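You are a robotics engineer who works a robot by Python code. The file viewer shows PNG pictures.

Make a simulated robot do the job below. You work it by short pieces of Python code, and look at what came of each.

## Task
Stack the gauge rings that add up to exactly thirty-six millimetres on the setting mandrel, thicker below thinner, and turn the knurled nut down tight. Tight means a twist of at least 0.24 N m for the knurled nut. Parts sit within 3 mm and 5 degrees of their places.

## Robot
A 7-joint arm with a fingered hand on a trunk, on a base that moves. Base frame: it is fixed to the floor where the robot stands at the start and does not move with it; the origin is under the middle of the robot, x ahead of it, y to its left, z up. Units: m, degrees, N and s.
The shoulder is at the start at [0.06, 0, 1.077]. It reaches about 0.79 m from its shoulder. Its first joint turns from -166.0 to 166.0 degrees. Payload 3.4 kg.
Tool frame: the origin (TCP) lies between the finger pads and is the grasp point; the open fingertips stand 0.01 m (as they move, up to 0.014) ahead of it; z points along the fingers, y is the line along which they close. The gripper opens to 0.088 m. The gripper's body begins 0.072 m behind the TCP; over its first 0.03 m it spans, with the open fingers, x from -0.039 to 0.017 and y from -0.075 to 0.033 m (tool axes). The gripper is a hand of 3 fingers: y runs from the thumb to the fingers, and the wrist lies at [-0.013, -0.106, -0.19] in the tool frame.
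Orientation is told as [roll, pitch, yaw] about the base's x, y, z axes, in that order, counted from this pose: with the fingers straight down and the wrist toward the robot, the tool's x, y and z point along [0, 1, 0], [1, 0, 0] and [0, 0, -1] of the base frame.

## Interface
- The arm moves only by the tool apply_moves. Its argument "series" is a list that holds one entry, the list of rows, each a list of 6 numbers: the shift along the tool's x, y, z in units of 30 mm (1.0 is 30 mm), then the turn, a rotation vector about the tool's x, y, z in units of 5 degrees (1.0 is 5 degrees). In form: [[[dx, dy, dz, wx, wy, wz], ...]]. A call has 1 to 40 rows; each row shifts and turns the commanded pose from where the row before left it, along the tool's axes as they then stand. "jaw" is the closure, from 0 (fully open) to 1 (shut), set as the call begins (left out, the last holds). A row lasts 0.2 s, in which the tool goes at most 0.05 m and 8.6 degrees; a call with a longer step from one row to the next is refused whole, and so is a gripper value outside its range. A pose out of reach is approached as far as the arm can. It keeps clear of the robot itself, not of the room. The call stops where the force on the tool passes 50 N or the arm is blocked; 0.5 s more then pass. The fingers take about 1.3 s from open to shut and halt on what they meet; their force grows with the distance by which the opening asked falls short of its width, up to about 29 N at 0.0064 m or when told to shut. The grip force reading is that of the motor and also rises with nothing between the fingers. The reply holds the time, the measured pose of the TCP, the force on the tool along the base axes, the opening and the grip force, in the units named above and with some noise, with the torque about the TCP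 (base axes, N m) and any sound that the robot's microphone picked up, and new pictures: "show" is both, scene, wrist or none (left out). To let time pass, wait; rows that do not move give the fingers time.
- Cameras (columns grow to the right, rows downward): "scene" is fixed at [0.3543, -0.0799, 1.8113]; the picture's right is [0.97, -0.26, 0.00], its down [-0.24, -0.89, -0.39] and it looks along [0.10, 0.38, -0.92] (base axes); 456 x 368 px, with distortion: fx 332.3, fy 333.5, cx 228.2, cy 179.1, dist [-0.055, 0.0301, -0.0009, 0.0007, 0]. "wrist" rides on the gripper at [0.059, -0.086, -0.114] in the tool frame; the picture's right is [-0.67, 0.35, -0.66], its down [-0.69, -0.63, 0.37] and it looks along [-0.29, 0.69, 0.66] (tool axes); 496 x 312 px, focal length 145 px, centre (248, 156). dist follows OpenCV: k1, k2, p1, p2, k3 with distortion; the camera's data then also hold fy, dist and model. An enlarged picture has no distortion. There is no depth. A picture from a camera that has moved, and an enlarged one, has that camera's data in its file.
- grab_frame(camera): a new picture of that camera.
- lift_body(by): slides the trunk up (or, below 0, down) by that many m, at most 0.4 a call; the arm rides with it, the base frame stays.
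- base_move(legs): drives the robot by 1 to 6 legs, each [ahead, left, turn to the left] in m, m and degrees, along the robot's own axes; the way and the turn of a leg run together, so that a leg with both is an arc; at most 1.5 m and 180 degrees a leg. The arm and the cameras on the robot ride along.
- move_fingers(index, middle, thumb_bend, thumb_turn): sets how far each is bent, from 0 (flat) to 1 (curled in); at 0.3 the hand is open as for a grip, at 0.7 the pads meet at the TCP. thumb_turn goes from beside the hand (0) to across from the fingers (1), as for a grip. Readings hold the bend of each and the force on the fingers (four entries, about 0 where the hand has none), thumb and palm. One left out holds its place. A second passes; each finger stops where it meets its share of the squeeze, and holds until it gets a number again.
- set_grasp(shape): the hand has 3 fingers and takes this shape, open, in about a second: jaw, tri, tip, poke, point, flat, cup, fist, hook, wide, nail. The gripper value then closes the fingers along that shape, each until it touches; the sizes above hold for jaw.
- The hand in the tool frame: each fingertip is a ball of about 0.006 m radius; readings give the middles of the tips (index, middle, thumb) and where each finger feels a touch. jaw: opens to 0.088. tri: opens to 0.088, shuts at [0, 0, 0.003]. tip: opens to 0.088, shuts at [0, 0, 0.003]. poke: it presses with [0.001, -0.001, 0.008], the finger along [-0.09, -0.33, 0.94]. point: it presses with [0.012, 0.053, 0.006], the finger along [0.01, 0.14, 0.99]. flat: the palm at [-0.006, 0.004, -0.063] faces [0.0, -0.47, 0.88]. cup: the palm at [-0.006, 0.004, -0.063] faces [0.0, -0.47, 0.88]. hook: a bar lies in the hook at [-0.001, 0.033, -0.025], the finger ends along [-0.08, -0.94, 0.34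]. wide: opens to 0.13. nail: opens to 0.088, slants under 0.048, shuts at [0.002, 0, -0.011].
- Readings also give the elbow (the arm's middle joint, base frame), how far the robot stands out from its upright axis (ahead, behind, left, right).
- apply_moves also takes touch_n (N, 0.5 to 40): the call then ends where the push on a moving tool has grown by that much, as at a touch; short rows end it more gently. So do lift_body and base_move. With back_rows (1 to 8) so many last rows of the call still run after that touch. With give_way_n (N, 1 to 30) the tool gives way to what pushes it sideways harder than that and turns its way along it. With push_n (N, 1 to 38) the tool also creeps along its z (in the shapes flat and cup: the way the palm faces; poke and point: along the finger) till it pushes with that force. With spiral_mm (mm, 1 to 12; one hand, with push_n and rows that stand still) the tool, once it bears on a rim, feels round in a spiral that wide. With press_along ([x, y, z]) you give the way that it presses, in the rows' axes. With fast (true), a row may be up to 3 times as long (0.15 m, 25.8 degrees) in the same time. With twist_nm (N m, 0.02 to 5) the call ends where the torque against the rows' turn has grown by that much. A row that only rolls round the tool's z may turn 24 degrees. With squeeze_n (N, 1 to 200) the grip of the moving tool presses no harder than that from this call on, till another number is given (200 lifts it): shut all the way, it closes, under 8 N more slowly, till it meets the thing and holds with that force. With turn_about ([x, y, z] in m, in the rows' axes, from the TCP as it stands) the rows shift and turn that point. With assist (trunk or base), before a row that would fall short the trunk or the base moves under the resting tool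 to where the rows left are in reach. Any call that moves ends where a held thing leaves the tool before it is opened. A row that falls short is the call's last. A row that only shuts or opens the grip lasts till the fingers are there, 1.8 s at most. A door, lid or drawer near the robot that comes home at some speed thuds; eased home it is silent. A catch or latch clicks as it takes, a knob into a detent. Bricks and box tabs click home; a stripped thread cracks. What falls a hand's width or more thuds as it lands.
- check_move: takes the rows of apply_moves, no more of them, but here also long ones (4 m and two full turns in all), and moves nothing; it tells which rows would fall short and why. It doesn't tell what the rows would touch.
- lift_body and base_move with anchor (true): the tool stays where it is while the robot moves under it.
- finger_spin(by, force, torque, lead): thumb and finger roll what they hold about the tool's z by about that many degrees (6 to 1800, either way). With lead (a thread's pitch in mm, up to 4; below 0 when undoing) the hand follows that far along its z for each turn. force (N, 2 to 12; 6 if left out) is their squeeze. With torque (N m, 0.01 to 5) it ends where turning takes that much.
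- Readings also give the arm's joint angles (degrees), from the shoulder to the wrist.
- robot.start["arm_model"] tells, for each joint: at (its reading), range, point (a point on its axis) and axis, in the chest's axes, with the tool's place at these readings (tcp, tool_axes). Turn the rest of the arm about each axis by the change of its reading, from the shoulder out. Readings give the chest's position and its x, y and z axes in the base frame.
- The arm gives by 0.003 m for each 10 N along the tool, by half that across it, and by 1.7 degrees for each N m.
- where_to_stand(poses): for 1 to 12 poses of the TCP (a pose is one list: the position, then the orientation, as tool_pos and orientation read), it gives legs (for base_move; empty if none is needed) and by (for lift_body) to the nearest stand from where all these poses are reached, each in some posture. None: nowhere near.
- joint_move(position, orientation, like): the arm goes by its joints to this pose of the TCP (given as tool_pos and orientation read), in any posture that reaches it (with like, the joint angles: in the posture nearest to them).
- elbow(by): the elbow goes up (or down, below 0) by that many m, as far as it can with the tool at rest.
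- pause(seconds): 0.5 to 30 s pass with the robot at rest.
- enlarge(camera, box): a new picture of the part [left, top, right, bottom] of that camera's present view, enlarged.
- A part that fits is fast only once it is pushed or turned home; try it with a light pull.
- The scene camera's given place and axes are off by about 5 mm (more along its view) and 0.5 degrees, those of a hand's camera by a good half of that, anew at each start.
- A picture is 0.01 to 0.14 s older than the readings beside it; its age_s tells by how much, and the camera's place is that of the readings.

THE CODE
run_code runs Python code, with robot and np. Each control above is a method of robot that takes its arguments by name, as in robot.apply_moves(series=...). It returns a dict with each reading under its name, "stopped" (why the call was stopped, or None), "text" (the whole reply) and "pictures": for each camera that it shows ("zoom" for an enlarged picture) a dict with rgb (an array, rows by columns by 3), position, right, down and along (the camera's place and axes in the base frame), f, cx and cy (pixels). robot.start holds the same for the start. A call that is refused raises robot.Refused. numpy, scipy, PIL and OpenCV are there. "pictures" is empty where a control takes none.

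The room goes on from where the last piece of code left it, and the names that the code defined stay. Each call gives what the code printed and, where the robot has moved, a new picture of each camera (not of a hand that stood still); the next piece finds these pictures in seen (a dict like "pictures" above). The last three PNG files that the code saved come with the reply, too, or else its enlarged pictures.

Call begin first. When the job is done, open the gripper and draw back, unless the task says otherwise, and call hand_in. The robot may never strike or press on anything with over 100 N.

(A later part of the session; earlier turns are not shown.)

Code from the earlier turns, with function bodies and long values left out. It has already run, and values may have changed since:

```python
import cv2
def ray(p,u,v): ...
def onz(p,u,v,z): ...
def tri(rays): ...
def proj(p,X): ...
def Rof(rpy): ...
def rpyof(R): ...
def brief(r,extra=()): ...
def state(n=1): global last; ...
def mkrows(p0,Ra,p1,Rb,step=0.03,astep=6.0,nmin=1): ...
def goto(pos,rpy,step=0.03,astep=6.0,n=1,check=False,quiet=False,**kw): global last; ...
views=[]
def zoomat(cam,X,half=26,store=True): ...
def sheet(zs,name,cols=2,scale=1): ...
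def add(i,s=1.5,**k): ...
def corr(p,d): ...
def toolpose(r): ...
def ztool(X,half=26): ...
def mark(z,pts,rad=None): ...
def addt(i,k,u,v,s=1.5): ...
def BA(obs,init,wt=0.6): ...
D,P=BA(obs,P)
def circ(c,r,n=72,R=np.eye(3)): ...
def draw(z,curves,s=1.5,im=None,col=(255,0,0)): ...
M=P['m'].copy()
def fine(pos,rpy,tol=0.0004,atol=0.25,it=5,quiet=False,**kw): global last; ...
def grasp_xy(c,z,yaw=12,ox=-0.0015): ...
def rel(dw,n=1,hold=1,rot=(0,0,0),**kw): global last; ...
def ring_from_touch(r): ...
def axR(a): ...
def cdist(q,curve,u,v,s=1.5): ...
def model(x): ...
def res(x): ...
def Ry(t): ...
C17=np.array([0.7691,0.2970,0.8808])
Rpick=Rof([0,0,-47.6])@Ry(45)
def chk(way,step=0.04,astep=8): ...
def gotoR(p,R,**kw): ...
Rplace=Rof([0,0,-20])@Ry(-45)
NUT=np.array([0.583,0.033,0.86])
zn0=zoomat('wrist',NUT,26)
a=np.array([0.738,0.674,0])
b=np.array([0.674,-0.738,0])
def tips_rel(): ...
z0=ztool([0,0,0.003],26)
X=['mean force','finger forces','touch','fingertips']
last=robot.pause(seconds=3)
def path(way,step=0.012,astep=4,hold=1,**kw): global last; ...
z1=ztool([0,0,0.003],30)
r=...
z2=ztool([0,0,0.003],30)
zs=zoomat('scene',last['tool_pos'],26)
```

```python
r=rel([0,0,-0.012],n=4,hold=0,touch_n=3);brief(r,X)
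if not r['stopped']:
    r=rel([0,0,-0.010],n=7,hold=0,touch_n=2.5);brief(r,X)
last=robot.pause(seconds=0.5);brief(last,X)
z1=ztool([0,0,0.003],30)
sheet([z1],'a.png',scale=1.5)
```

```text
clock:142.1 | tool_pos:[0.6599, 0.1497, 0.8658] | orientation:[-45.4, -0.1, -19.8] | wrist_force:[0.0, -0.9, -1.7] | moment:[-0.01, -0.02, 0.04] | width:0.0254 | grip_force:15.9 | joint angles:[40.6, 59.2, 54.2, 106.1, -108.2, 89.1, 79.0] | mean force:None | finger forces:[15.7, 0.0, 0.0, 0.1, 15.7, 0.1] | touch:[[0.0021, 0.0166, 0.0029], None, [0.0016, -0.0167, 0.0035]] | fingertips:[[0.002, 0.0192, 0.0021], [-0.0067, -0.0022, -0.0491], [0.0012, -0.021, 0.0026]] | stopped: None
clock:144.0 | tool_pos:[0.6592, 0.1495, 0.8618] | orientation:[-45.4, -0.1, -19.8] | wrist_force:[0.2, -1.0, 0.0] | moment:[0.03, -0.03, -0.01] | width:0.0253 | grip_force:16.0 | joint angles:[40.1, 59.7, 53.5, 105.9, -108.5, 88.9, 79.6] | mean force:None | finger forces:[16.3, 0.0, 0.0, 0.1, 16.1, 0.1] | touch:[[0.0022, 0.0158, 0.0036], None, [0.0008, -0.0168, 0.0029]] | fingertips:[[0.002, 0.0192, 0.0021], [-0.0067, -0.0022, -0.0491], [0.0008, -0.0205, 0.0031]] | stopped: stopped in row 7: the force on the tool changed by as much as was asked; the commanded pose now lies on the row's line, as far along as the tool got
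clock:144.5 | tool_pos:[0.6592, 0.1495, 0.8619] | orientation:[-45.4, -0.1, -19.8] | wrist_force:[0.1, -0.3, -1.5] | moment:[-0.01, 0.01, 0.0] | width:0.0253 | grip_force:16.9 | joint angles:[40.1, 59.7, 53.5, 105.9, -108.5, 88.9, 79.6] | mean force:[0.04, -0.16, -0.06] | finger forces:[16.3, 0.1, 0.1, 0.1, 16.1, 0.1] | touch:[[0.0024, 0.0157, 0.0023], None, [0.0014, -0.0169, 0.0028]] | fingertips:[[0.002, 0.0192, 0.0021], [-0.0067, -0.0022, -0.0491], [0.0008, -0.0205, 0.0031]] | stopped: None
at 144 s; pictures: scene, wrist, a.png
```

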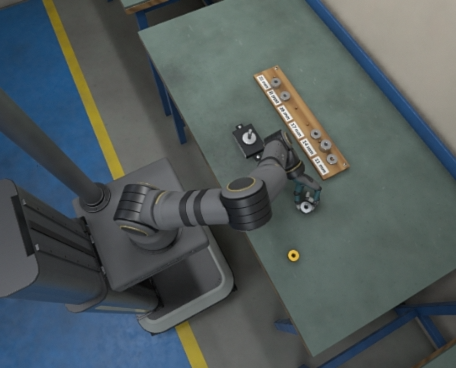

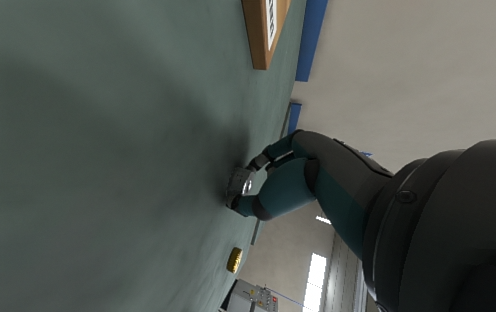

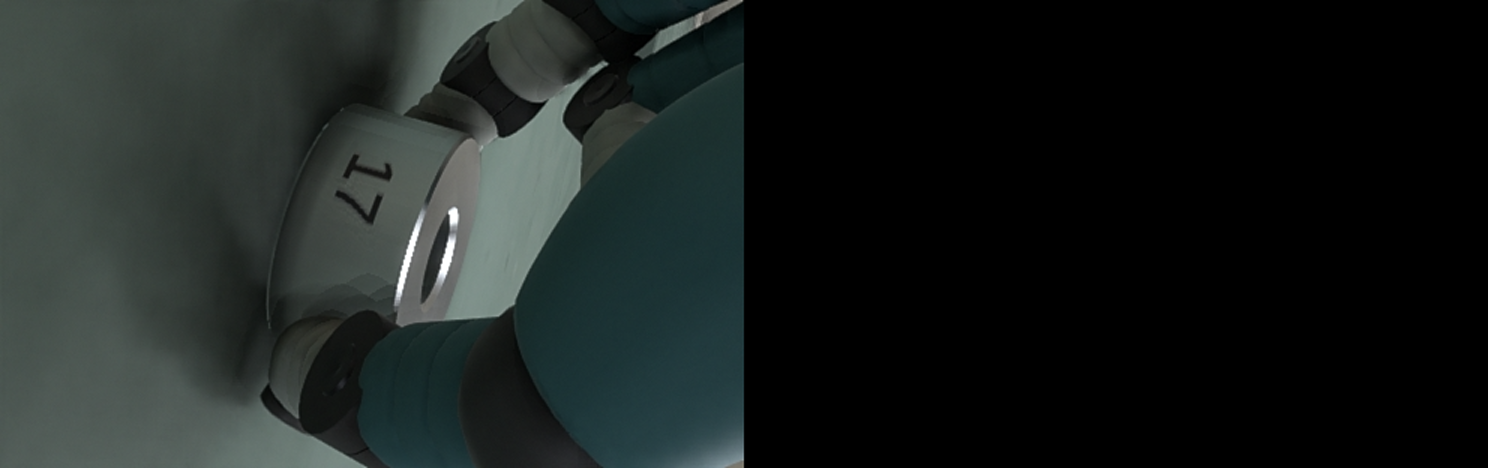

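```python
p,R=toolpose(last);c17=p+R@np.array([0.0015,-0.0005,0.003]);c17[2]=0.8675;print(c17)
last=robot.apply_moves(series=[[[0]*6]*4],jaw=0.4);brief(last)
r=rel([0,0,0.05],n=5);brief(r)
zs=[]
Rv=Rof([0,0,0])
r=gotoR(c17-Rv@np.array([0.012,0.015,0.06]),Rv)
robot.set_grasp(shape='jaw');last=robot.pause(seconds=0.5)
zs.append(zoomat('wrist',c17,26))
r=gotoR(NUT-Rv@np.array([0.012,0.015,0.06]),Rv);last=robot.pause(seconds=0.5)
zs.append(zoomat('wrist',NUT,26));zs.append(zoomat('wrist',c17,26))
Rv=Rof([0,0,-60])
r=gotoR(NUT-Rv@np.array([0.012,0.015,0.06]),Rv);last=robot.pause(seconds=0.5)
zs.append(zoomat('wrist',NUT,26))
print([z['id'] for z in zs],zn0['id'])
sheet(zs,'a.png',scale=1.5)
```

```text
[0.65836797 0.14864866 0.8675    ]
clock:146.4 | tool_pos:[0.6592, 0.1496, 0.8619] | orientation:[-45.4, -0.1, -19.8] | wrist_force:[0.6, -0.1, -0.4] | moment:[-0.01, -0.04, 0.02] | width:0.0559 | grip_force:0.0 | joint angles:[40.1, 59.7, 53.5, 105.9, -108.5, 88.9, 79.6] | stopped: None
clock:147.9 | tool_pos:[0.659, 0.1488, 0.9108] | orientation:[-45.4, -0.1, -19.8] | wrist_force:[-0.4, 0.4, -1.4] | moment:[0.01, 0.0, 0.01] | width:0.0559 | grip_force:0.2 | joint angles:[43.0, 52.5, 57.7, 107.6, -103.2, 88.8, 75.0] | stopped: None
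clock:150.5 | tool_pos:[0.6433, 0.1366, 0.9279] | orientation:[0.2, -0.2, 0.0] | wrist_force:[0.3, -0.3, 0.9] | moment:[0.0, -0.04, 0.0] | width:0.0559 | grip_force:0.1 | joint angles:[96.8, 54.9, 85.9, 126.1, -94.4, 39.9, 54.8] | stopped: None
clock:153.8 | tool_pos:[0.5676, 0.02, 0.9192] | orientation:[0.2, 0.3, -0.1] | wrist_force:[-0.8, -0.6, -0.2] | moment:[0.01, 0.02, 0.0] | width:0.0796 | grip_force:0.1 | joint angles:[125.5, 61.7, 89.0, 130.8, -82.5, 36.1, 22.6] | stopped: None
clock:157.2 | tool_pos:[0.5642, 0.0424, 0.9213] | orientation:[0.4, 0.0, -60.1] | wrist_force:[0.6, 0.5, 0.0] | moment:[0.0, 0.01, 0.01] | width:0.0796 | grip_force:0.0 | joint angles:[103.6, 43.6, 86.1, 134.9, -96.9, 64.8, 112.6] | stopped: None
[44, 45, 46, 47] 29
at 158 s; pictures: scene, wrist, a.png
```

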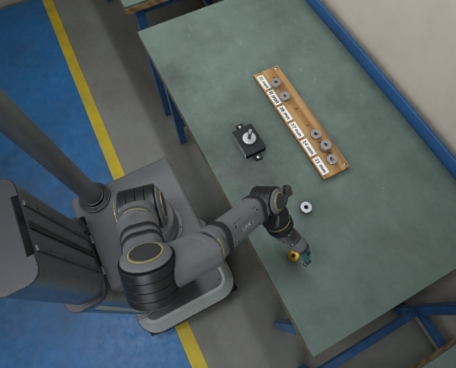

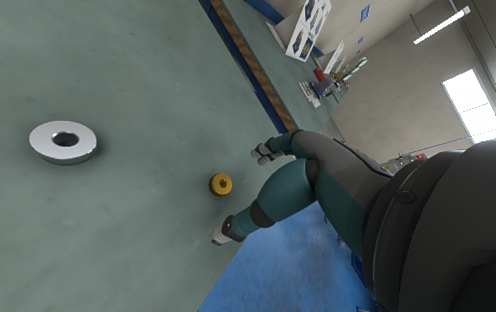

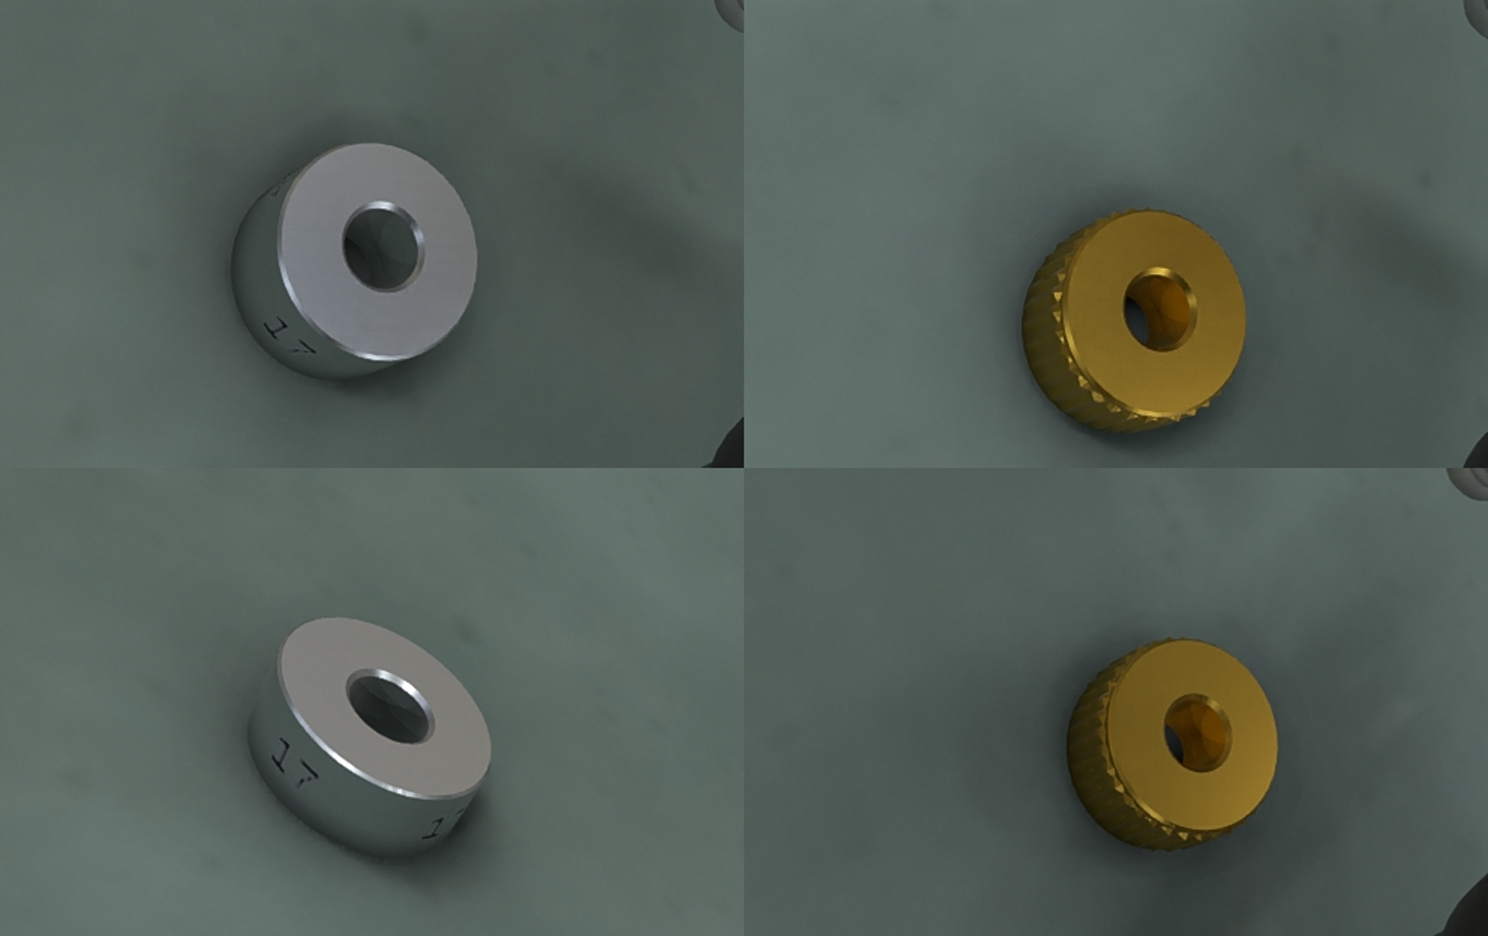

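```python
def px(u,v,s=1.5): return (u+.5)/s-.5,(v+.5)/s-.5
def trip(L):
    X,e=tri([ray(corr(views[i],D),*px(u,v)) for i,u,v in L]);print(X.round(4),np.round(e,4));return X
c17=trip([(44,384,247),(46,390,238)]);print(onz(corr(views[44],D),*px(384,247),0.8675))
NUT=trip([(45,416,309),(47,454,265),(29,400,309)])
ims=[draw(views[i],[circ(NUT,.0155),circ(NUT,.006),circ(NUT-[0,0,0.012],.016)]) for i in (45,47,29)]
r=goto([0.63,0.12,0.93],[0,0,0])
r=robot.elbow(by=0.1);brief(r,['elbow']);last=r
robot.set_grasp(shape='tip');last=robot.apply_moves(series=[[[0]*6]*2],jaw=0.42)
r=goto([c17[0],c17[1],0.885],[0,0,0],step=0.015);print(r['elbow'])
last=robot.pause(seconds=0.5)
z=zoomat('wrist',c17,26);ims.append(draw(z,[circ(c17,.0168),circ(c17,.007)]))
sheet(ims,'a.png')
```

```text
[0.6603 0.1485 0.865 ] [0.0001 0.0001]
[0.65879913 0.14923676 0.8675    ]
[0.5765 0.0249 0.8637] [0.0004 0.0007 0.0006]
clock:162.7 | tool_pos:[0.6306, 0.1198, 0.931] | orientation:[-0.1, 0.1, -0.1] | wrist_force:[-0.4, 0.0, -0.2] | moment:[-0.01, 0.02, 0.01] | width:0.0796 | grip_force:0.1 | joint angles:[101.8, 55.0, 87.4, 127.8, -92.8, 39.3, 50.9] | stopped: None
clock:164.3 | tool_pos:[0.6298, 0.1203, 0.93] | orientation:[-0.1, 0.4, -0.1] | wrist_force:[-0.3, 1.0, -0.1] | moment:[-0.02, 0.01, 0.0] | width:0.0796 | grip_force:0.0 | joint angles:[85.4, 19.3, 61.3, 127.6, -40.1, 9.4, 19.3] | elbow:[0.2834, 0.1026, 1.3148] | stopped: None
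clock:169.4 | tool_pos:[0.6621, 0.1466, 0.8856] | orientation:[0.1, -0.2, 0.2] | wrist_force:[0.2, -0.2, -0.5] | moment:[-0.02, -0.02, 0.04] | width:0.053 | grip_force:0.1 | joint angles:[40.4, 22.5, 19.4, 122.6, -48.1, -0.6, 35.6] | stopped: None
[0.3454, 0.1418, 1.3031]
at 170 s; pictures: scene, wrist, a.png
```

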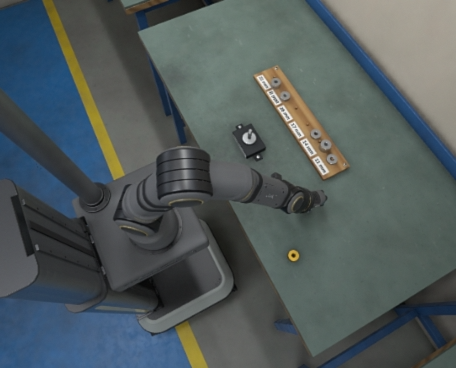

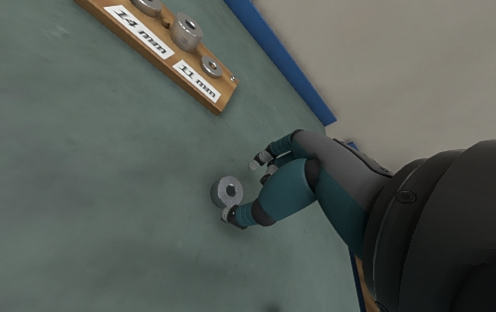

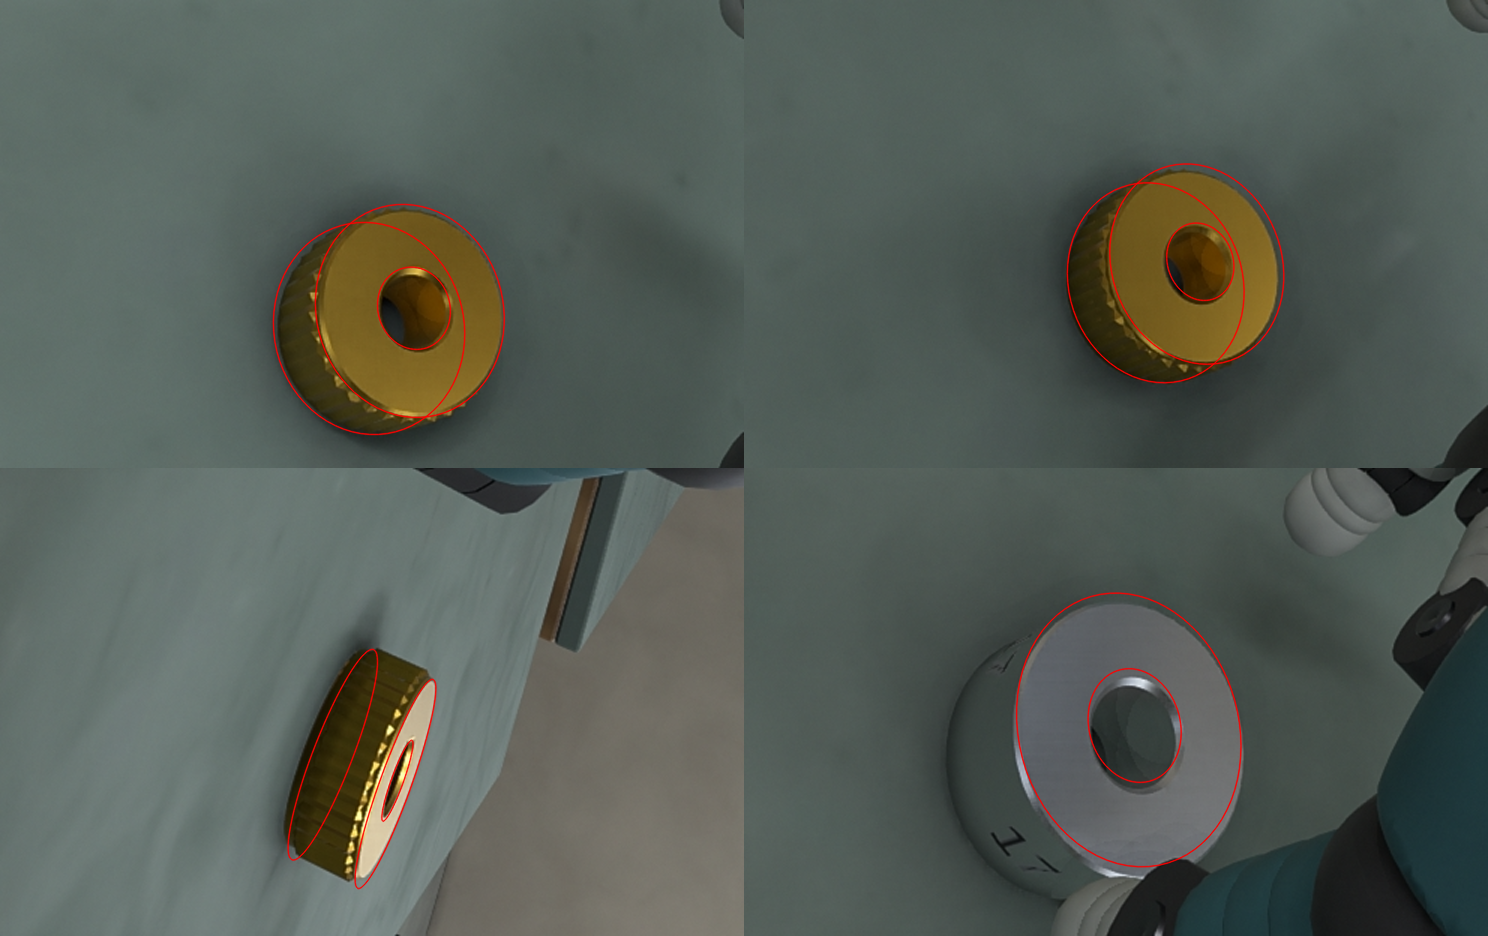

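```python
c17=onz(corr(z,D),*px(392,267),0.8665);print(c17)
def nudge(pos,tol=0.0004,it=6,gain=0.7,mask=(1,1,1),**kw):
    global last
    for k in range(it):
        e=(np.array(pos)-np.array(last['tool_pos']))*mask
        print((e*1000).round(1),end=' ')
        if np.abs(e).max()<tol: break
        rel(e*gain,n=1,hold=2,**kw)
        if last['stopped']: print(last['stopped']);break
    else: print(((np.array(pos)-np.array(last['tool_pos']))*1000).round(1),end=' ')
    print()
tg=np.array([c17[0],c17[1]-0.0004,0.8645])
r=path([(tg+[0,0,0.002],Rof([0,0,0]))],step=0.005,touch_n=3);brief(r)
nudge(tg)
brief(last,X)
z=zoomat('wrist',c17,26);sheet([draw(z,[circ(c17,.0168),circ(c17,.007)])],'a.png')
```

```text
[0.65829717 0.1484074  0.8665    ]
clock:171.2 | tool_pos:[0.6588, 0.1489, 0.8663] | orientation:[0.2, -0.2, 0.2] | wrist_force:[-1.2, -1.0, 0.8] | moment:[-0.01, 0.05, -0.02] | width:0.053 | grip_force:0.1 | joint angles:[29.1, 24.3, 7.3, 123.4, -44.1, -5.7, 34.1] | stopped: None
[-0.5 -0.9 -1.8] [-0.7 -0.6 -0.4] [ 1.3 -0.7 -0.6] [ 0.9  0.1 -0.1] [ 0.9  0.1 -0.1] [-1.3 -0.5  1. ] [-0.4 -0.6 -0.7] 
clock:175.5 | tool_pos:[0.6587, 0.1486, 0.8652] | orientation:[0.1, -0.2, 0.2] | wrist_force:[0.5, -0.4, 0.0] | moment:[0.01, -0.03, 0.01] | width:0.053 | grip_force:0.0 | joint angles:[28.5, 24.6, 6.7, 123.3, -43.8, -5.9, 33.8] | mean force:[-0.13, 0.18, 0.01] | finger forces:[0.0, 0.0, 0.0, 0.0, 0.0, 0.0] | touch:None | fingertips:[[0.0001, 0.0323, 0.0031], [-0.0078, -0.0035, -0.0389], [0.0, -0.0321, 0.0032]] | stopped: None
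at 176 s; pictures: scene, wrist, a.png
```

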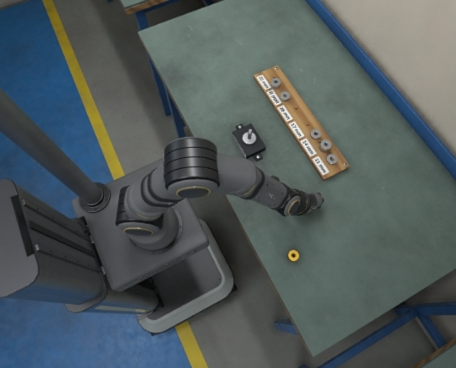

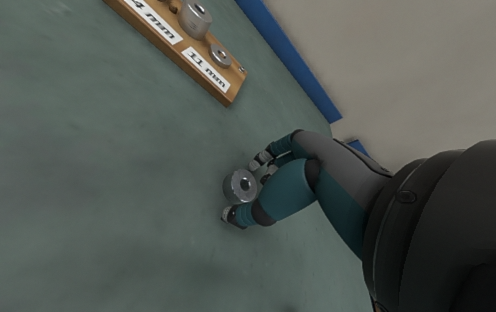

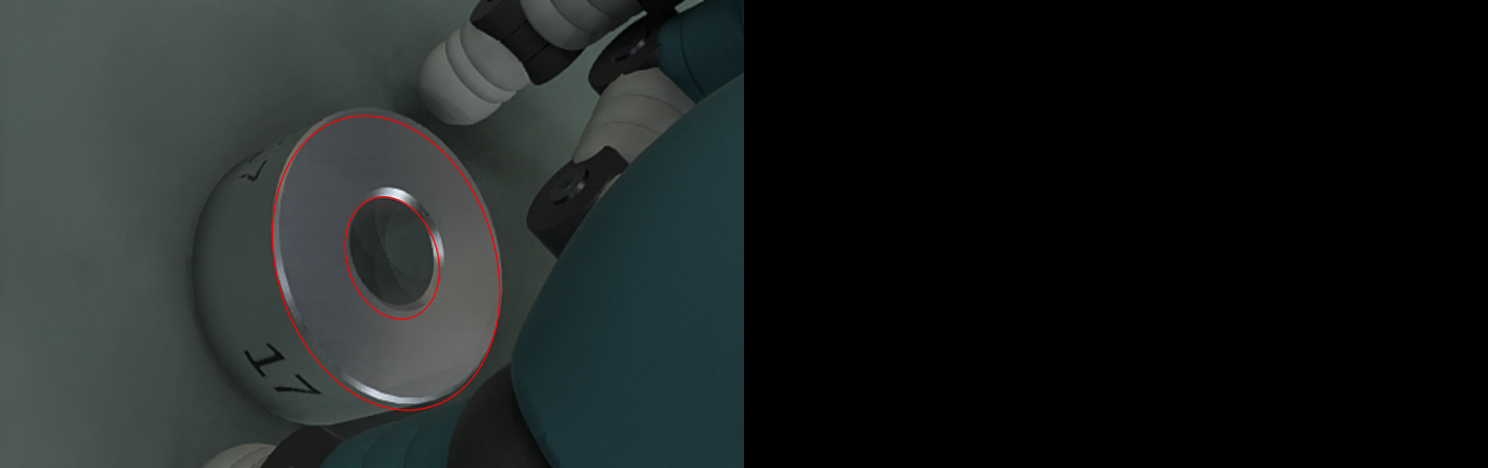

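```python
r=rel([0,0,-0.0012],n=1,hold=2);brief(r)
last=robot.apply_moves(series=[[[0]*6]*6],jaw=1.0,squeeze_n=14);brief(last,X)
pgrip=np.array(last['tool_pos'])
z0=ztool([0,0,0.0],26)
r=rel([0,0,0.005],n=2,hold=2);brief(last,X)
z1=ztool([0,0,0.0],26)
last=robot.pause(seconds=5);brief(last,X)
z2=ztool([0,0,0.0],26)
def held(z,c,t,ro=.0168,ri=.007):
    p,R=z['tool_pos'],Rof(z['rpy']);c=np.array(c)
    return draw(z,[circ(p+R@c,ro,R=R),circ(p+R@c,ri,R=R),circ(p+R@(c+[0,0,t]),ro,R=R)])
c=[0,0,pgrip[2]-0.867]
sheet([held(z,c,.017) for z in (z0,z1,z2)],'a.png')
```

```text
clock:176.2 | tool_pos:[0.6581, 0.1479, 0.8631] | orientation:[0.1, -0.1, 0.2] | wrist_force:[0.4, -0.4, -0.4] | moment:[-0.03, 0.01, 0.0] | width:0.053 | grip_force:0.0 | joint angles:[28.3, 24.7, 6.3, 123.4, -43.7, -6.2, 33.6] | stopped: None
clock:178.8 | tool_pos:[0.6583, 0.1479, 0.8629] | orientation:[0.1, -0.2, 0.2] | wrist_force:[0.1, 0.2, -0.9] | moment:[0.02, -0.01, 0.0] | width:0.0264 | grip_force:13.7 | joint angles:[28.3, 24.7, 6.2, 123.4, -43.6, -6.3, 33.6] | mean force:[0.0, -0.05, -0.1] | finger forces:[13.0, 0.1, 0.1, 0.0, 13.0, 0.0] | touch:[[-0.0011, 0.0146, 0.0029], None, [-0.0003, -0.0192, 0.0024]] | fingertips:[[0.0003, 0.0169, 0.0027], [-0.007, -0.0023, -0.049], [-0.0005, -0.022, 0.0015]] | stopped: None
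clock:179.7 | tool_pos:[0.6581, 0.1473, 0.8677] | orientation:[0.1, -0.2, 0.2] | wrist_force:[0.3, 0.5, -0.4] | moment:[0.02, 0.0, -0.01] | width:0.0264 | grip_force:13.7 | joint angles:[30.6, 23.9, 8.6, 123.6, -44.9, -5.2, 34.3] | mean force:[-0.4, -0.23, -0.76] | finger forces:[13.0, 0.0, 0.0, 0.0, 13.0, 0.0] | touch:[[-0.0009, 0.0139, 0.0035], None, [0.0013, -0.0188, 0.0014]] | fingertips:[[0.0003, 0.0169, 0.0027], [-0.0067, -0.0018, -0.0482], [-0.0005, -0.022, 0.0015]] | stopped: None
clock:184.7 | tool_pos:[0.6581, 0.1472, 0.8677] | orientation:[0.1, -0.2, 0.2] | wrist_force:[-0.2, -0.6, -1.5] | moment:[0.02, 0.02, -0.02] | width:0.0262 | grip_force:13.8 | joint angles:[30.6, 23.9, 8.6, 123.6, -44.9, -5.3, 34.3] | mean force:[0.06, 0.03, -0.95] | finger forces:[13.1, 0.0, 0.0, 0.0, 13.3, 0.1] | touch:[[-0.0017, 0.015, 0.003], None, [-0.0005, -0.0195, 0.0023]] | fingertips:[[-0.0004, 0.0184, 0.0036], [-0.0067, -0.0018, -0.0482], [-0.001, -0.0219, 0.002]] | stopped: None
at 185 s; pictures: scene, wrist, a.png
```

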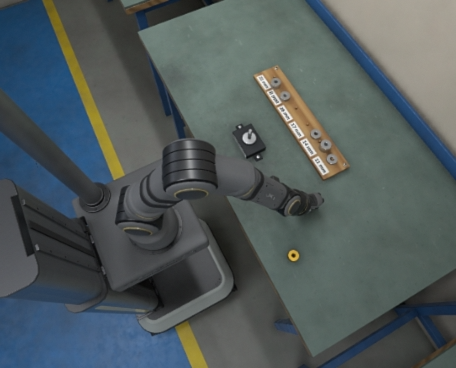

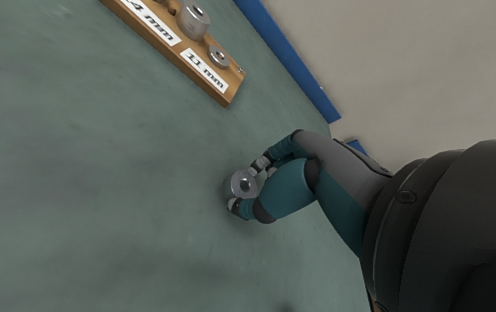

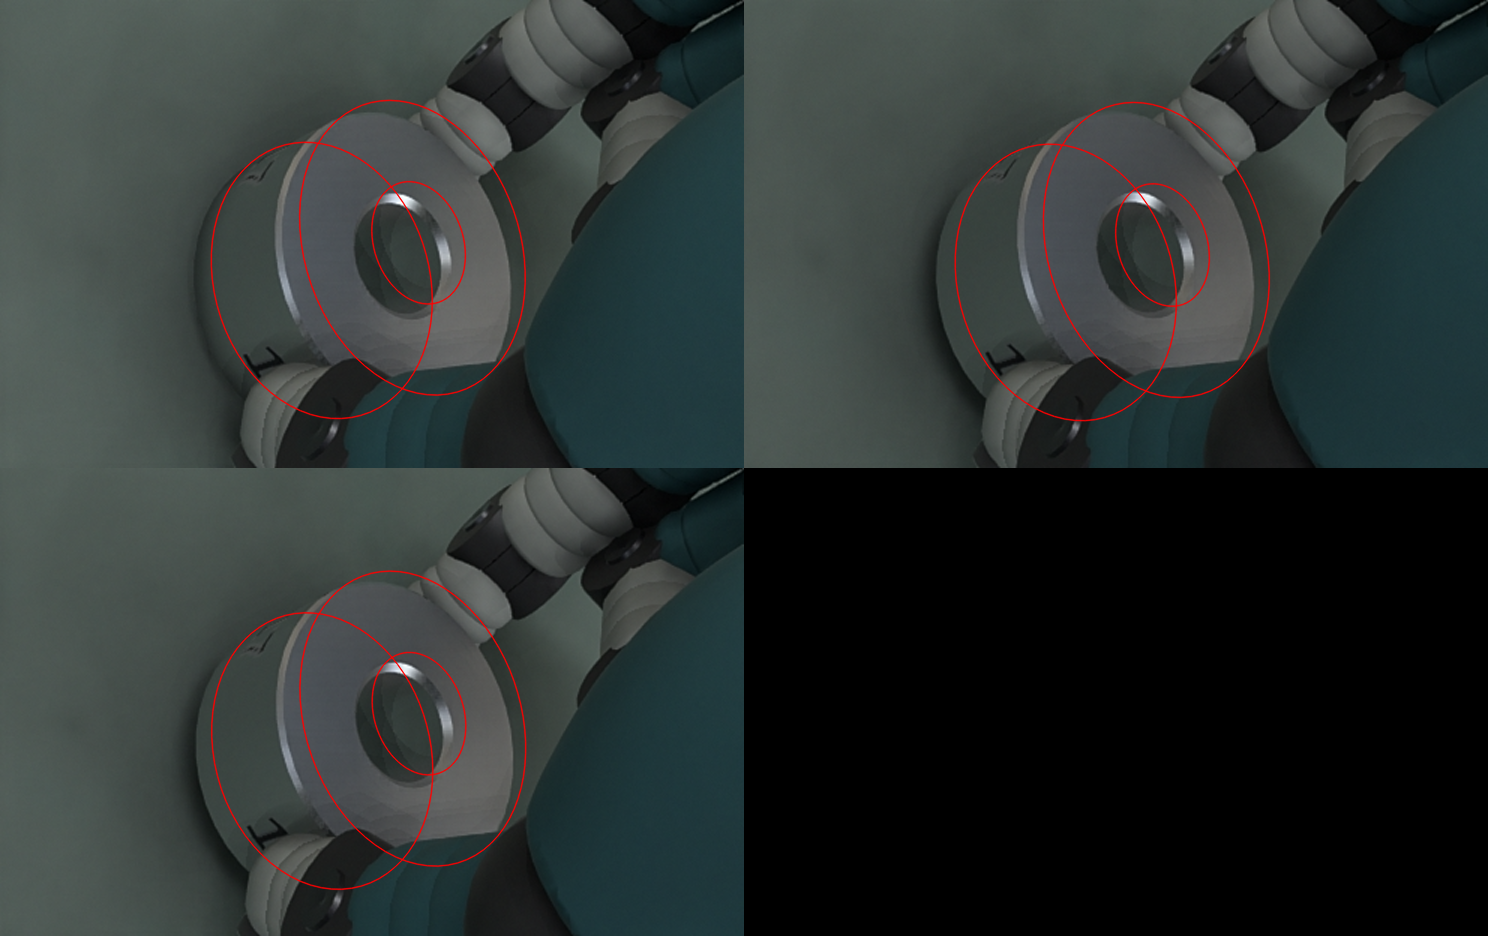

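```python
def in_tool(z,u,v,zt):
    p,R=z['tool_pos'],Rof(z['rpy']);o,d=ray(corr(z,D),*px(u,v));o=R.T@(o-p);d=R.T@d
    return o+d*(zt-o[2])/d[2]
ct=in_tool(z2,404,256,-0.004);print(ct)
Rv=Rof([0,0,0])
def tcp_for(ct,t,zbot,R=Rv,Mxy=None):
    Mxy=M if Mxy is None else Mxy
    return np.array([Mxy[0],Mxy[1],zbot])-R@(ct+[0,0,t])
tg=tcp_for(ct,.017,M[2]+0.007);print(tg)
r=path([([0.65,0.16,0.875],Rv),([0.60,0.30,0.878],Rv),([0.59,0.32,tg[2]+0.003],Rv),(tg+[0,0,0.003],Rv)],step=0.012);brief(r,X)
if not r['stopped']:
    nudge(tg,tol=0.0006,it=3)
    z=ztool([0,0,0.015],36);zs=zoomat('scene',M,26)
    im=held(z,ct,.017);im=draw(z,[circ(M,.004),circ(M-[0,0,.046],.022)],im=im,col=(0,255,0))
    sheet([im,z['rgb'],cv2.resize(zs['rgb'],None,fx=1.25,fy=1.25)],'a.png')
```

```text
[ 0.00114269 -0.00263466 -0.004     ]
[0.56330711 0.40730641 0.94606707]
clock:192.1 | tool_pos:[0.5667, 0.4102, 0.949] | orientation:[-0.3, 0.1, -0.3] | wrist_force:[-0.4, 0.2, -0.1] | moment:[0.02, 0.03, 0.02] | width:0.0265 | grip_force:14.2 | joint angles:[-99.2, 25.6, -77.4, 126.7, 3.2, 18.3, 39.5] | mean force:None | finger forces:[13.3, 0.1, 0.1, 0.0, 13.2, 0.0] | touch:[[-0.0008, 0.0153, 0.0027], None, [0.0001, -0.0191, 0.0016]] | fingertips:[[-0.0004, 0.0184, 0.0036], [-0.0067, -0.0018, -0.0482], [0.0005, -0.0218, 0.0018]] | stopped: None
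[-3.4 -2.9 -2.9] [-0.7  0.2 -1.5] [ 0.   0.4 -0.7] [ 0.5  0.  -0.5]
at 194 s; pictures: scene, wrist, a.png
```

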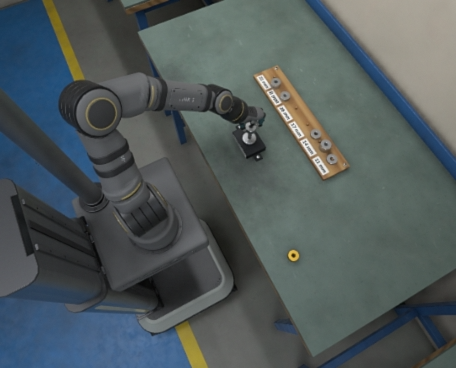

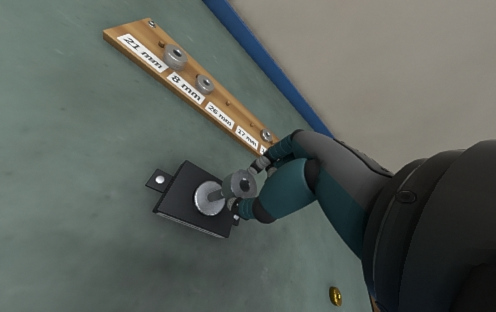

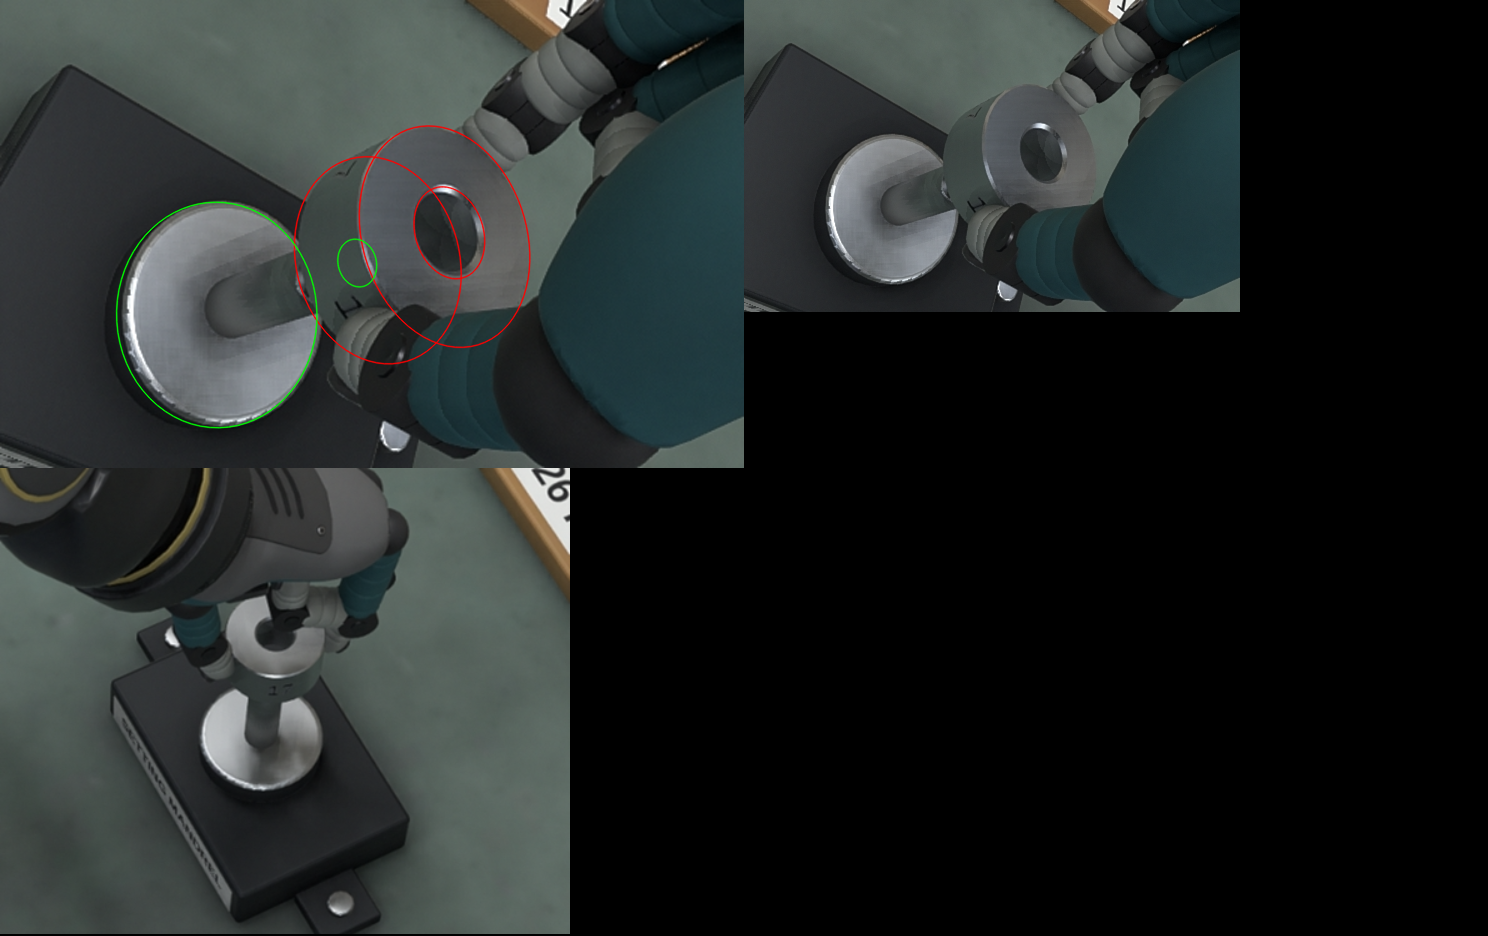

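```python
r=rel([0.0003,0,-0.016],n=10,hold=0,touch_n=3);brief(r,X)
last=robot.pause(seconds=0.5);brief(last,X)
def look2(c=None,t=.017):
    z=ztool([0,0,0.012],33);zs=zoomat('scene',M-[0,0,0.015],26)
    sheet([z,zs],'a.png',scale=1.5);return z
z=look2()
```

```text
clock:196.9 | tool_pos:[0.5638, 0.4071, 0.9295] | orientation:[-0.3, 0.1, -0.3] | wrist_force:[0.7, 0.6, -1.0] | moment:[-0.05, -0.02, 0.02] | width:0.0265 | grip_force:13.8 | joint angles:[-95.7, 27.1, -73.1, 128.5, 4.5, 14.7, 39.7] | mean force:None | finger forces:[13.2, 0.0, 0.0, 0.0, 13.0, 0.0] | touch:[[-0.0013, 0.0148, 0.0037], None, [0.0011, -0.0175, 0.0015]] | fingertips:[[-0.0004, 0.0184, 0.0036], [-0.0067, -0.0018, -0.0482], [0.0005, -0.0218, 0.0018]] | stopped: None
clock:197.4 | tool_pos:[0.5638, 0.4071, 0.9295] | orientation:[-0.3, 0.1, -0.3] | wrist_force:[-0.4, 1.3, -1.0] | moment:[-0.01, -0.03, -0.04] | width:0.0265 | grip_force:14.0 | joint angles:[-95.7, 27.1, -73.0, 128.5, 4.5, 14.7, 39.7] | mean force:[-0.11, -0.05, -1.25] | finger forces:[13.1, 0.0, 0.0, 0.2, 13.1, 0.0] | touch:[[-0.0014, 0.0152, 0.0032], None, [0.0007, -0.0181, 0.0019]] | fingertips:[[-0.0004, 0.0184, 0.0036], [-0.0067, -0.0018, -0.0482], [0.0005, -0.0218, 0.0018]] | stopped: None
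at 197 s; pictures: scene, wrist, a.png
```

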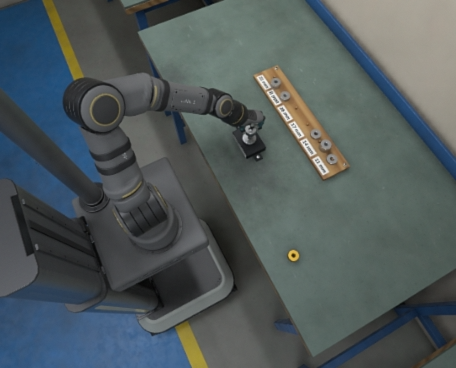

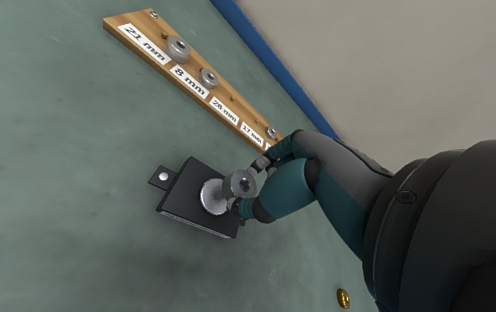

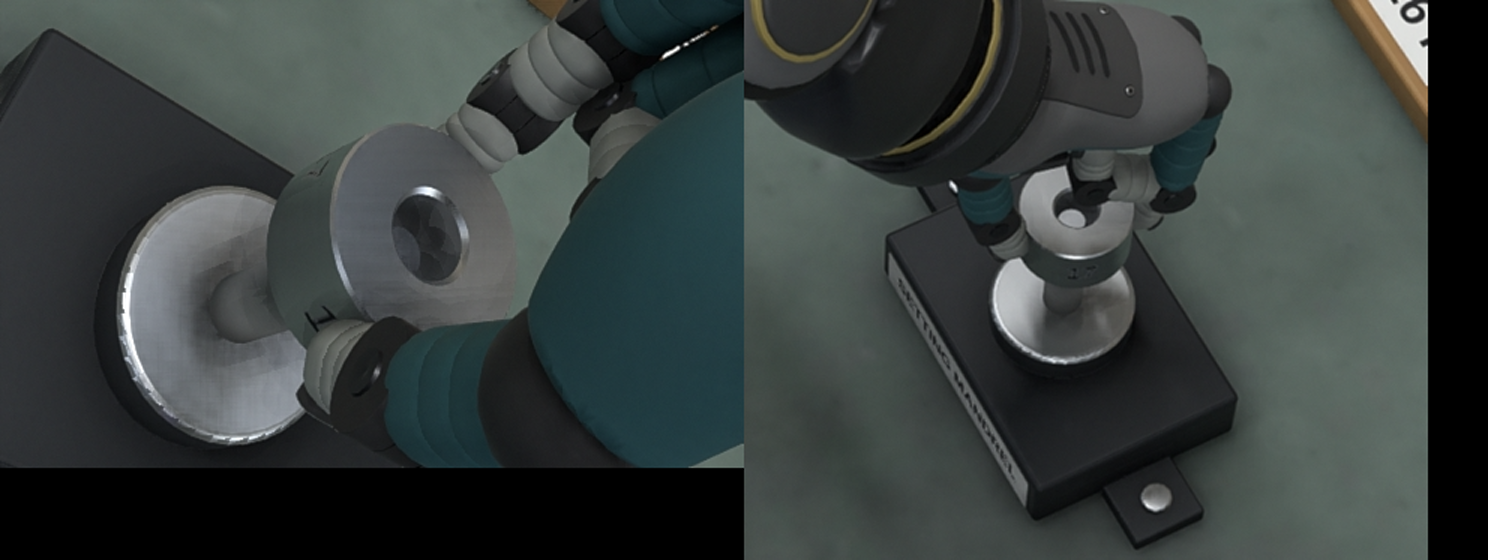

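```python
r=rel([0,0,-0.020],n=10,hold=0,touch_n=3.5);brief(r,X)
if not r['stopped']:
    r=rel([0,0,-0.019],n=12,hold=0,touch_n=3);brief(r,X)
last=robot.pause(seconds=0.5);brief(last,X)
z=look2()
```

```text
clock:199.8 | tool_pos:[0.5642, 0.4077, 0.9103] | orientation:[-0.3, 0.1, -0.3] | wrist_force:[-0.9, 0.4, -0.3] | moment:[-0.01, 0.01, 0.02] | width:0.0264 | grip_force:13.7 | joint angles:[-90.9, 29.1, -67.5, 129.1, 6.2, 11.3, 39.7] | mean force:None | finger forces:[12.8, 0.1, 0.0, 0.0, 14.1, 0.1] | touch:[[-0.0009, 0.0145, 0.0039], None, [0.0015, -0.0194, 0.0013]] | fingertips:[[-0.0003, 0.0167, 0.0032], [-0.0067, -0.0018, -0.0482], [0.0006, -0.023, 0.0024]] | stopped: None
clock:202.6 | tool_pos:[0.5632, 0.4065, 0.8955] | orientation:[-0.3, 0.1, -0.3] | wrist_force:[-1.1, -1.8, -0.8] | moment:[0.02, -0.05, 0.03] | width:0.0264 | grip_force:14.4 | joint angles:[-87.2, 30.6, -63.3, 129.2, 7.3, 8.7, 39.7] | mean force:None | finger forces:[12.1, 1.1, 0.1, 0.1, 13.5, 0.0] | touch:[[0.0003, 0.0144, 0.003], [-0.0028, -0.0026, -0.0295], [0.0008, -0.019, 0.0031]] | fingertips:[[-0.0003, 0.0167, 0.0032], [-0.0067, -0.0018, -0.0482], [0.0025, -0.0231, 0.0029]] | stopped: stopped in row 11: the force on the tool changed by as much as was asked; the commanded pose now lies on the row's line, as far along as the tool got
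clock:203.1 | tool_pos:[0.5633, 0.4066, 0.8955] | orientation:[-0.3, 0.1, -0.3] | wrist_force:[-1.9, -2.8, -1.8] | moment:[0.0, -0.02, 0.04] | width:0.0264 | grip_force:14.0 | joint angles:[-87.2, 30.6, -63.3, 129.3, 7.3, 8.7, 39.7] | mean force:[-0.88, -2.06, -1.03] | finger forces:[12.2, 1.0, 0.0, 0.0, 13.6, 0.0] | touch:[[-0.0001, 0.0142, 0.0033], [-0.0032, -0.0027, -0.0297], [0.0025, -0.0192, 0.0027]] | fingertips:[[-0.0003, 0.0167, 0.0032], [-0.0067, -0.0018, -0.0482], [0.0025, -0.0231, 0.0029]] | stopped: None
at 203 s; pictures: scene, wrist, a.png
```

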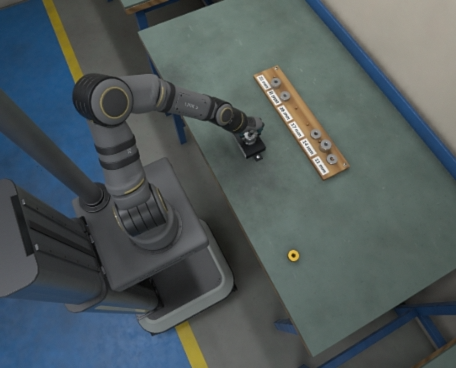

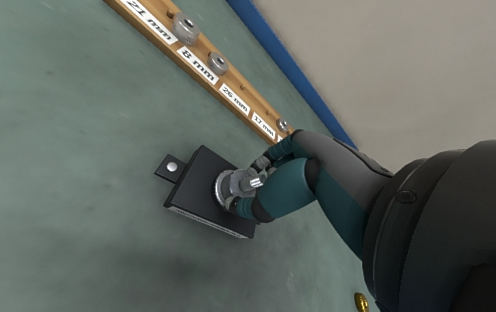

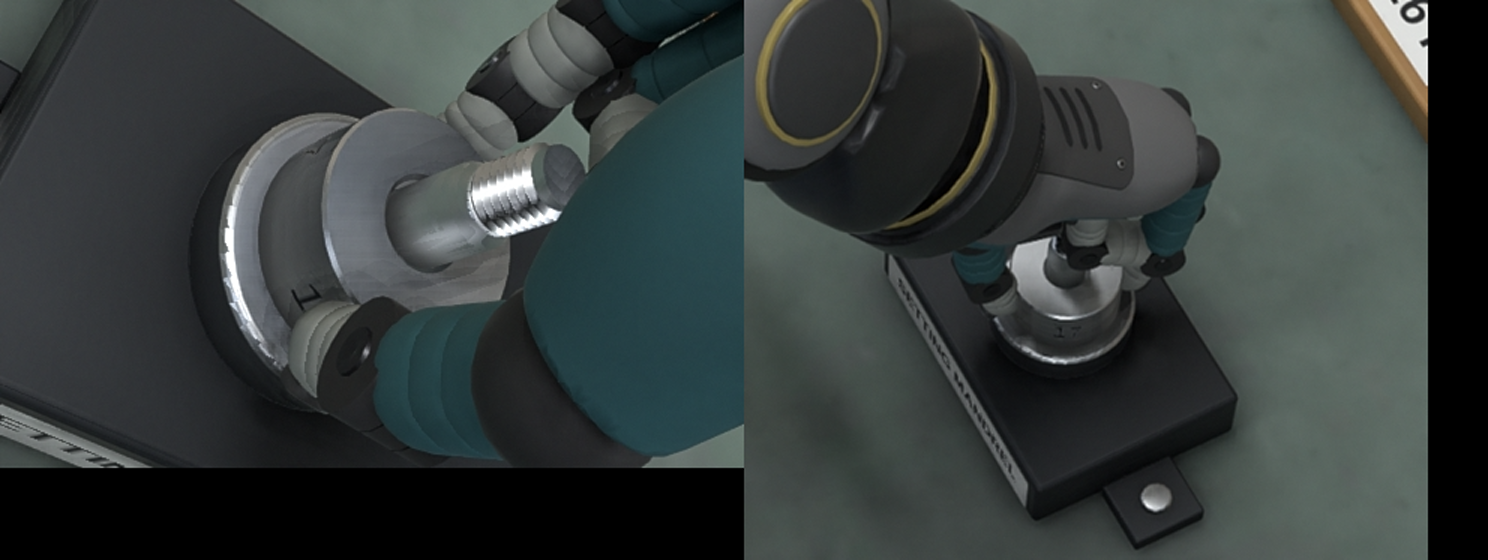

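```python
r=rel([-0.0003,-0.0012,-0.001],n=1,hold=2,touch_n=4);brief(r,X)
last=robot.apply_moves(series=[[[0]*6]*3],jaw=0.48);brief(last,X)
r=rel([0,-0.001,0.015],n=5,hold=0);brief(r,X)
r=rel([0,0,0.055],n=4);brief(r,X)
z=zoomat('wrist',M-[0,0,0.025],30);zs=zoomat('scene',M-[0,0,0.015],26)
sheet([draw(z,[circ(M,.004),circ(M-[0,0,.046],.022),circ(M-[0,0,.029],.0168)]),cv2.resize(zs['rgb'],None,fx=1.25,fy=1.25)],'a.png')
```

```text
clock:203.9 | tool_pos:[0.5632, 0.4063, 0.895] | orientation:[-0.3, 0.1, -0.3] | wrist_force:[-0.5, 0.2, 2.0] | moment:[0.04, 0.02, 0.0] | width:0.0266 | grip_force:14.4 | joint angles:[-87.0, 30.6, -63.2, 129.3, 7.3, 8.5, 39.7] | mean force:[-1.12, -0.39, 2.27] | finger forces:[12.9, 1.4, 0.0, 0.0, 13.7, 0.0] | touch:[[0.0001, 0.0142, 0.0038], [-0.0023, -0.0018, -0.0297], [0.0014, -0.0181, 0.0025]] | fingertips:[[-0.0003, 0.0167, 0.0032], [-0.0067, -0.0018, -0.0482], [0.0025, -0.0231, 0.0029]] | stopped: None
clock:205.6 | tool_pos:[0.5621, 0.4054, 0.8945] | orientation:[-0.3, 0.1, -0.3] | wrist_force:[-1.0, 0.2, -0.3] | moment:[-0.02, 0.0, 0.0] | width:0.0461 | grip_force:0.0 | joint angles:[-87.2, 30.8, -63.2, 129.6, 7.4, 8.3, 39.8] | mean force:[0.17, -0.5, 0.87] | finger forces:[0.0, 0.0, 0.0, 0.1, 0.1, 0.1] | touch:None | fingertips:[[-0.0003, 0.0293, 0.0026], [-0.0074, -0.0037, -0.04], [-0.0004, -0.0299, 0.002]] | stopped: None
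clock:207.0 | tool_pos:[0.5639, 0.4046, 0.9108] | orientation:[-0.3, 0.1, -0.3] | wrist_force:[0.2, 0.2, 0.0] | moment:[0.0, -0.02, 0.0] | width:0.0461 | grip_force:0.0 | joint angles:[-91.0, 28.7, -67.9, 129.5, 6.0, 11.0, 39.4] | mean force:None | finger forces:[0.0, 0.0, 0.1, 0.1, 0.0, 0.0] | touch:None | fingertips:[[-0.0003, 0.0293, 0.0026], [-0.0075, -0.003, -0.0392], [-0.0004, -0.0299, 0.002]] | stopped: None
clock:208.4 | tool_pos:[0.5634, 0.404, 0.9642] | orientation:[-0.3, 0.1, -0.3] | wrist_force:[-0.7, 0.3, -0.8] | moment:[0.01, -0.01, 0.03] | width:0.0461 | grip_force:0.0 | joint angles:[-105.9, 23.7, -84.7, 127.5, 1.4, 20.6, 39.4] | mean force:None | finger forces:[0.1, 0.0, 0.0, 0.0, 0.0, 0.0] | touch:None | fingertips:[[-0.0003, 0.0293, 0.0026], [-0.0075, -0.003, -0.0392], [-0.0004, -0.0299, 0.002]] | stopped: None
at 208 s; pictures: scene, wrist, a.png
```

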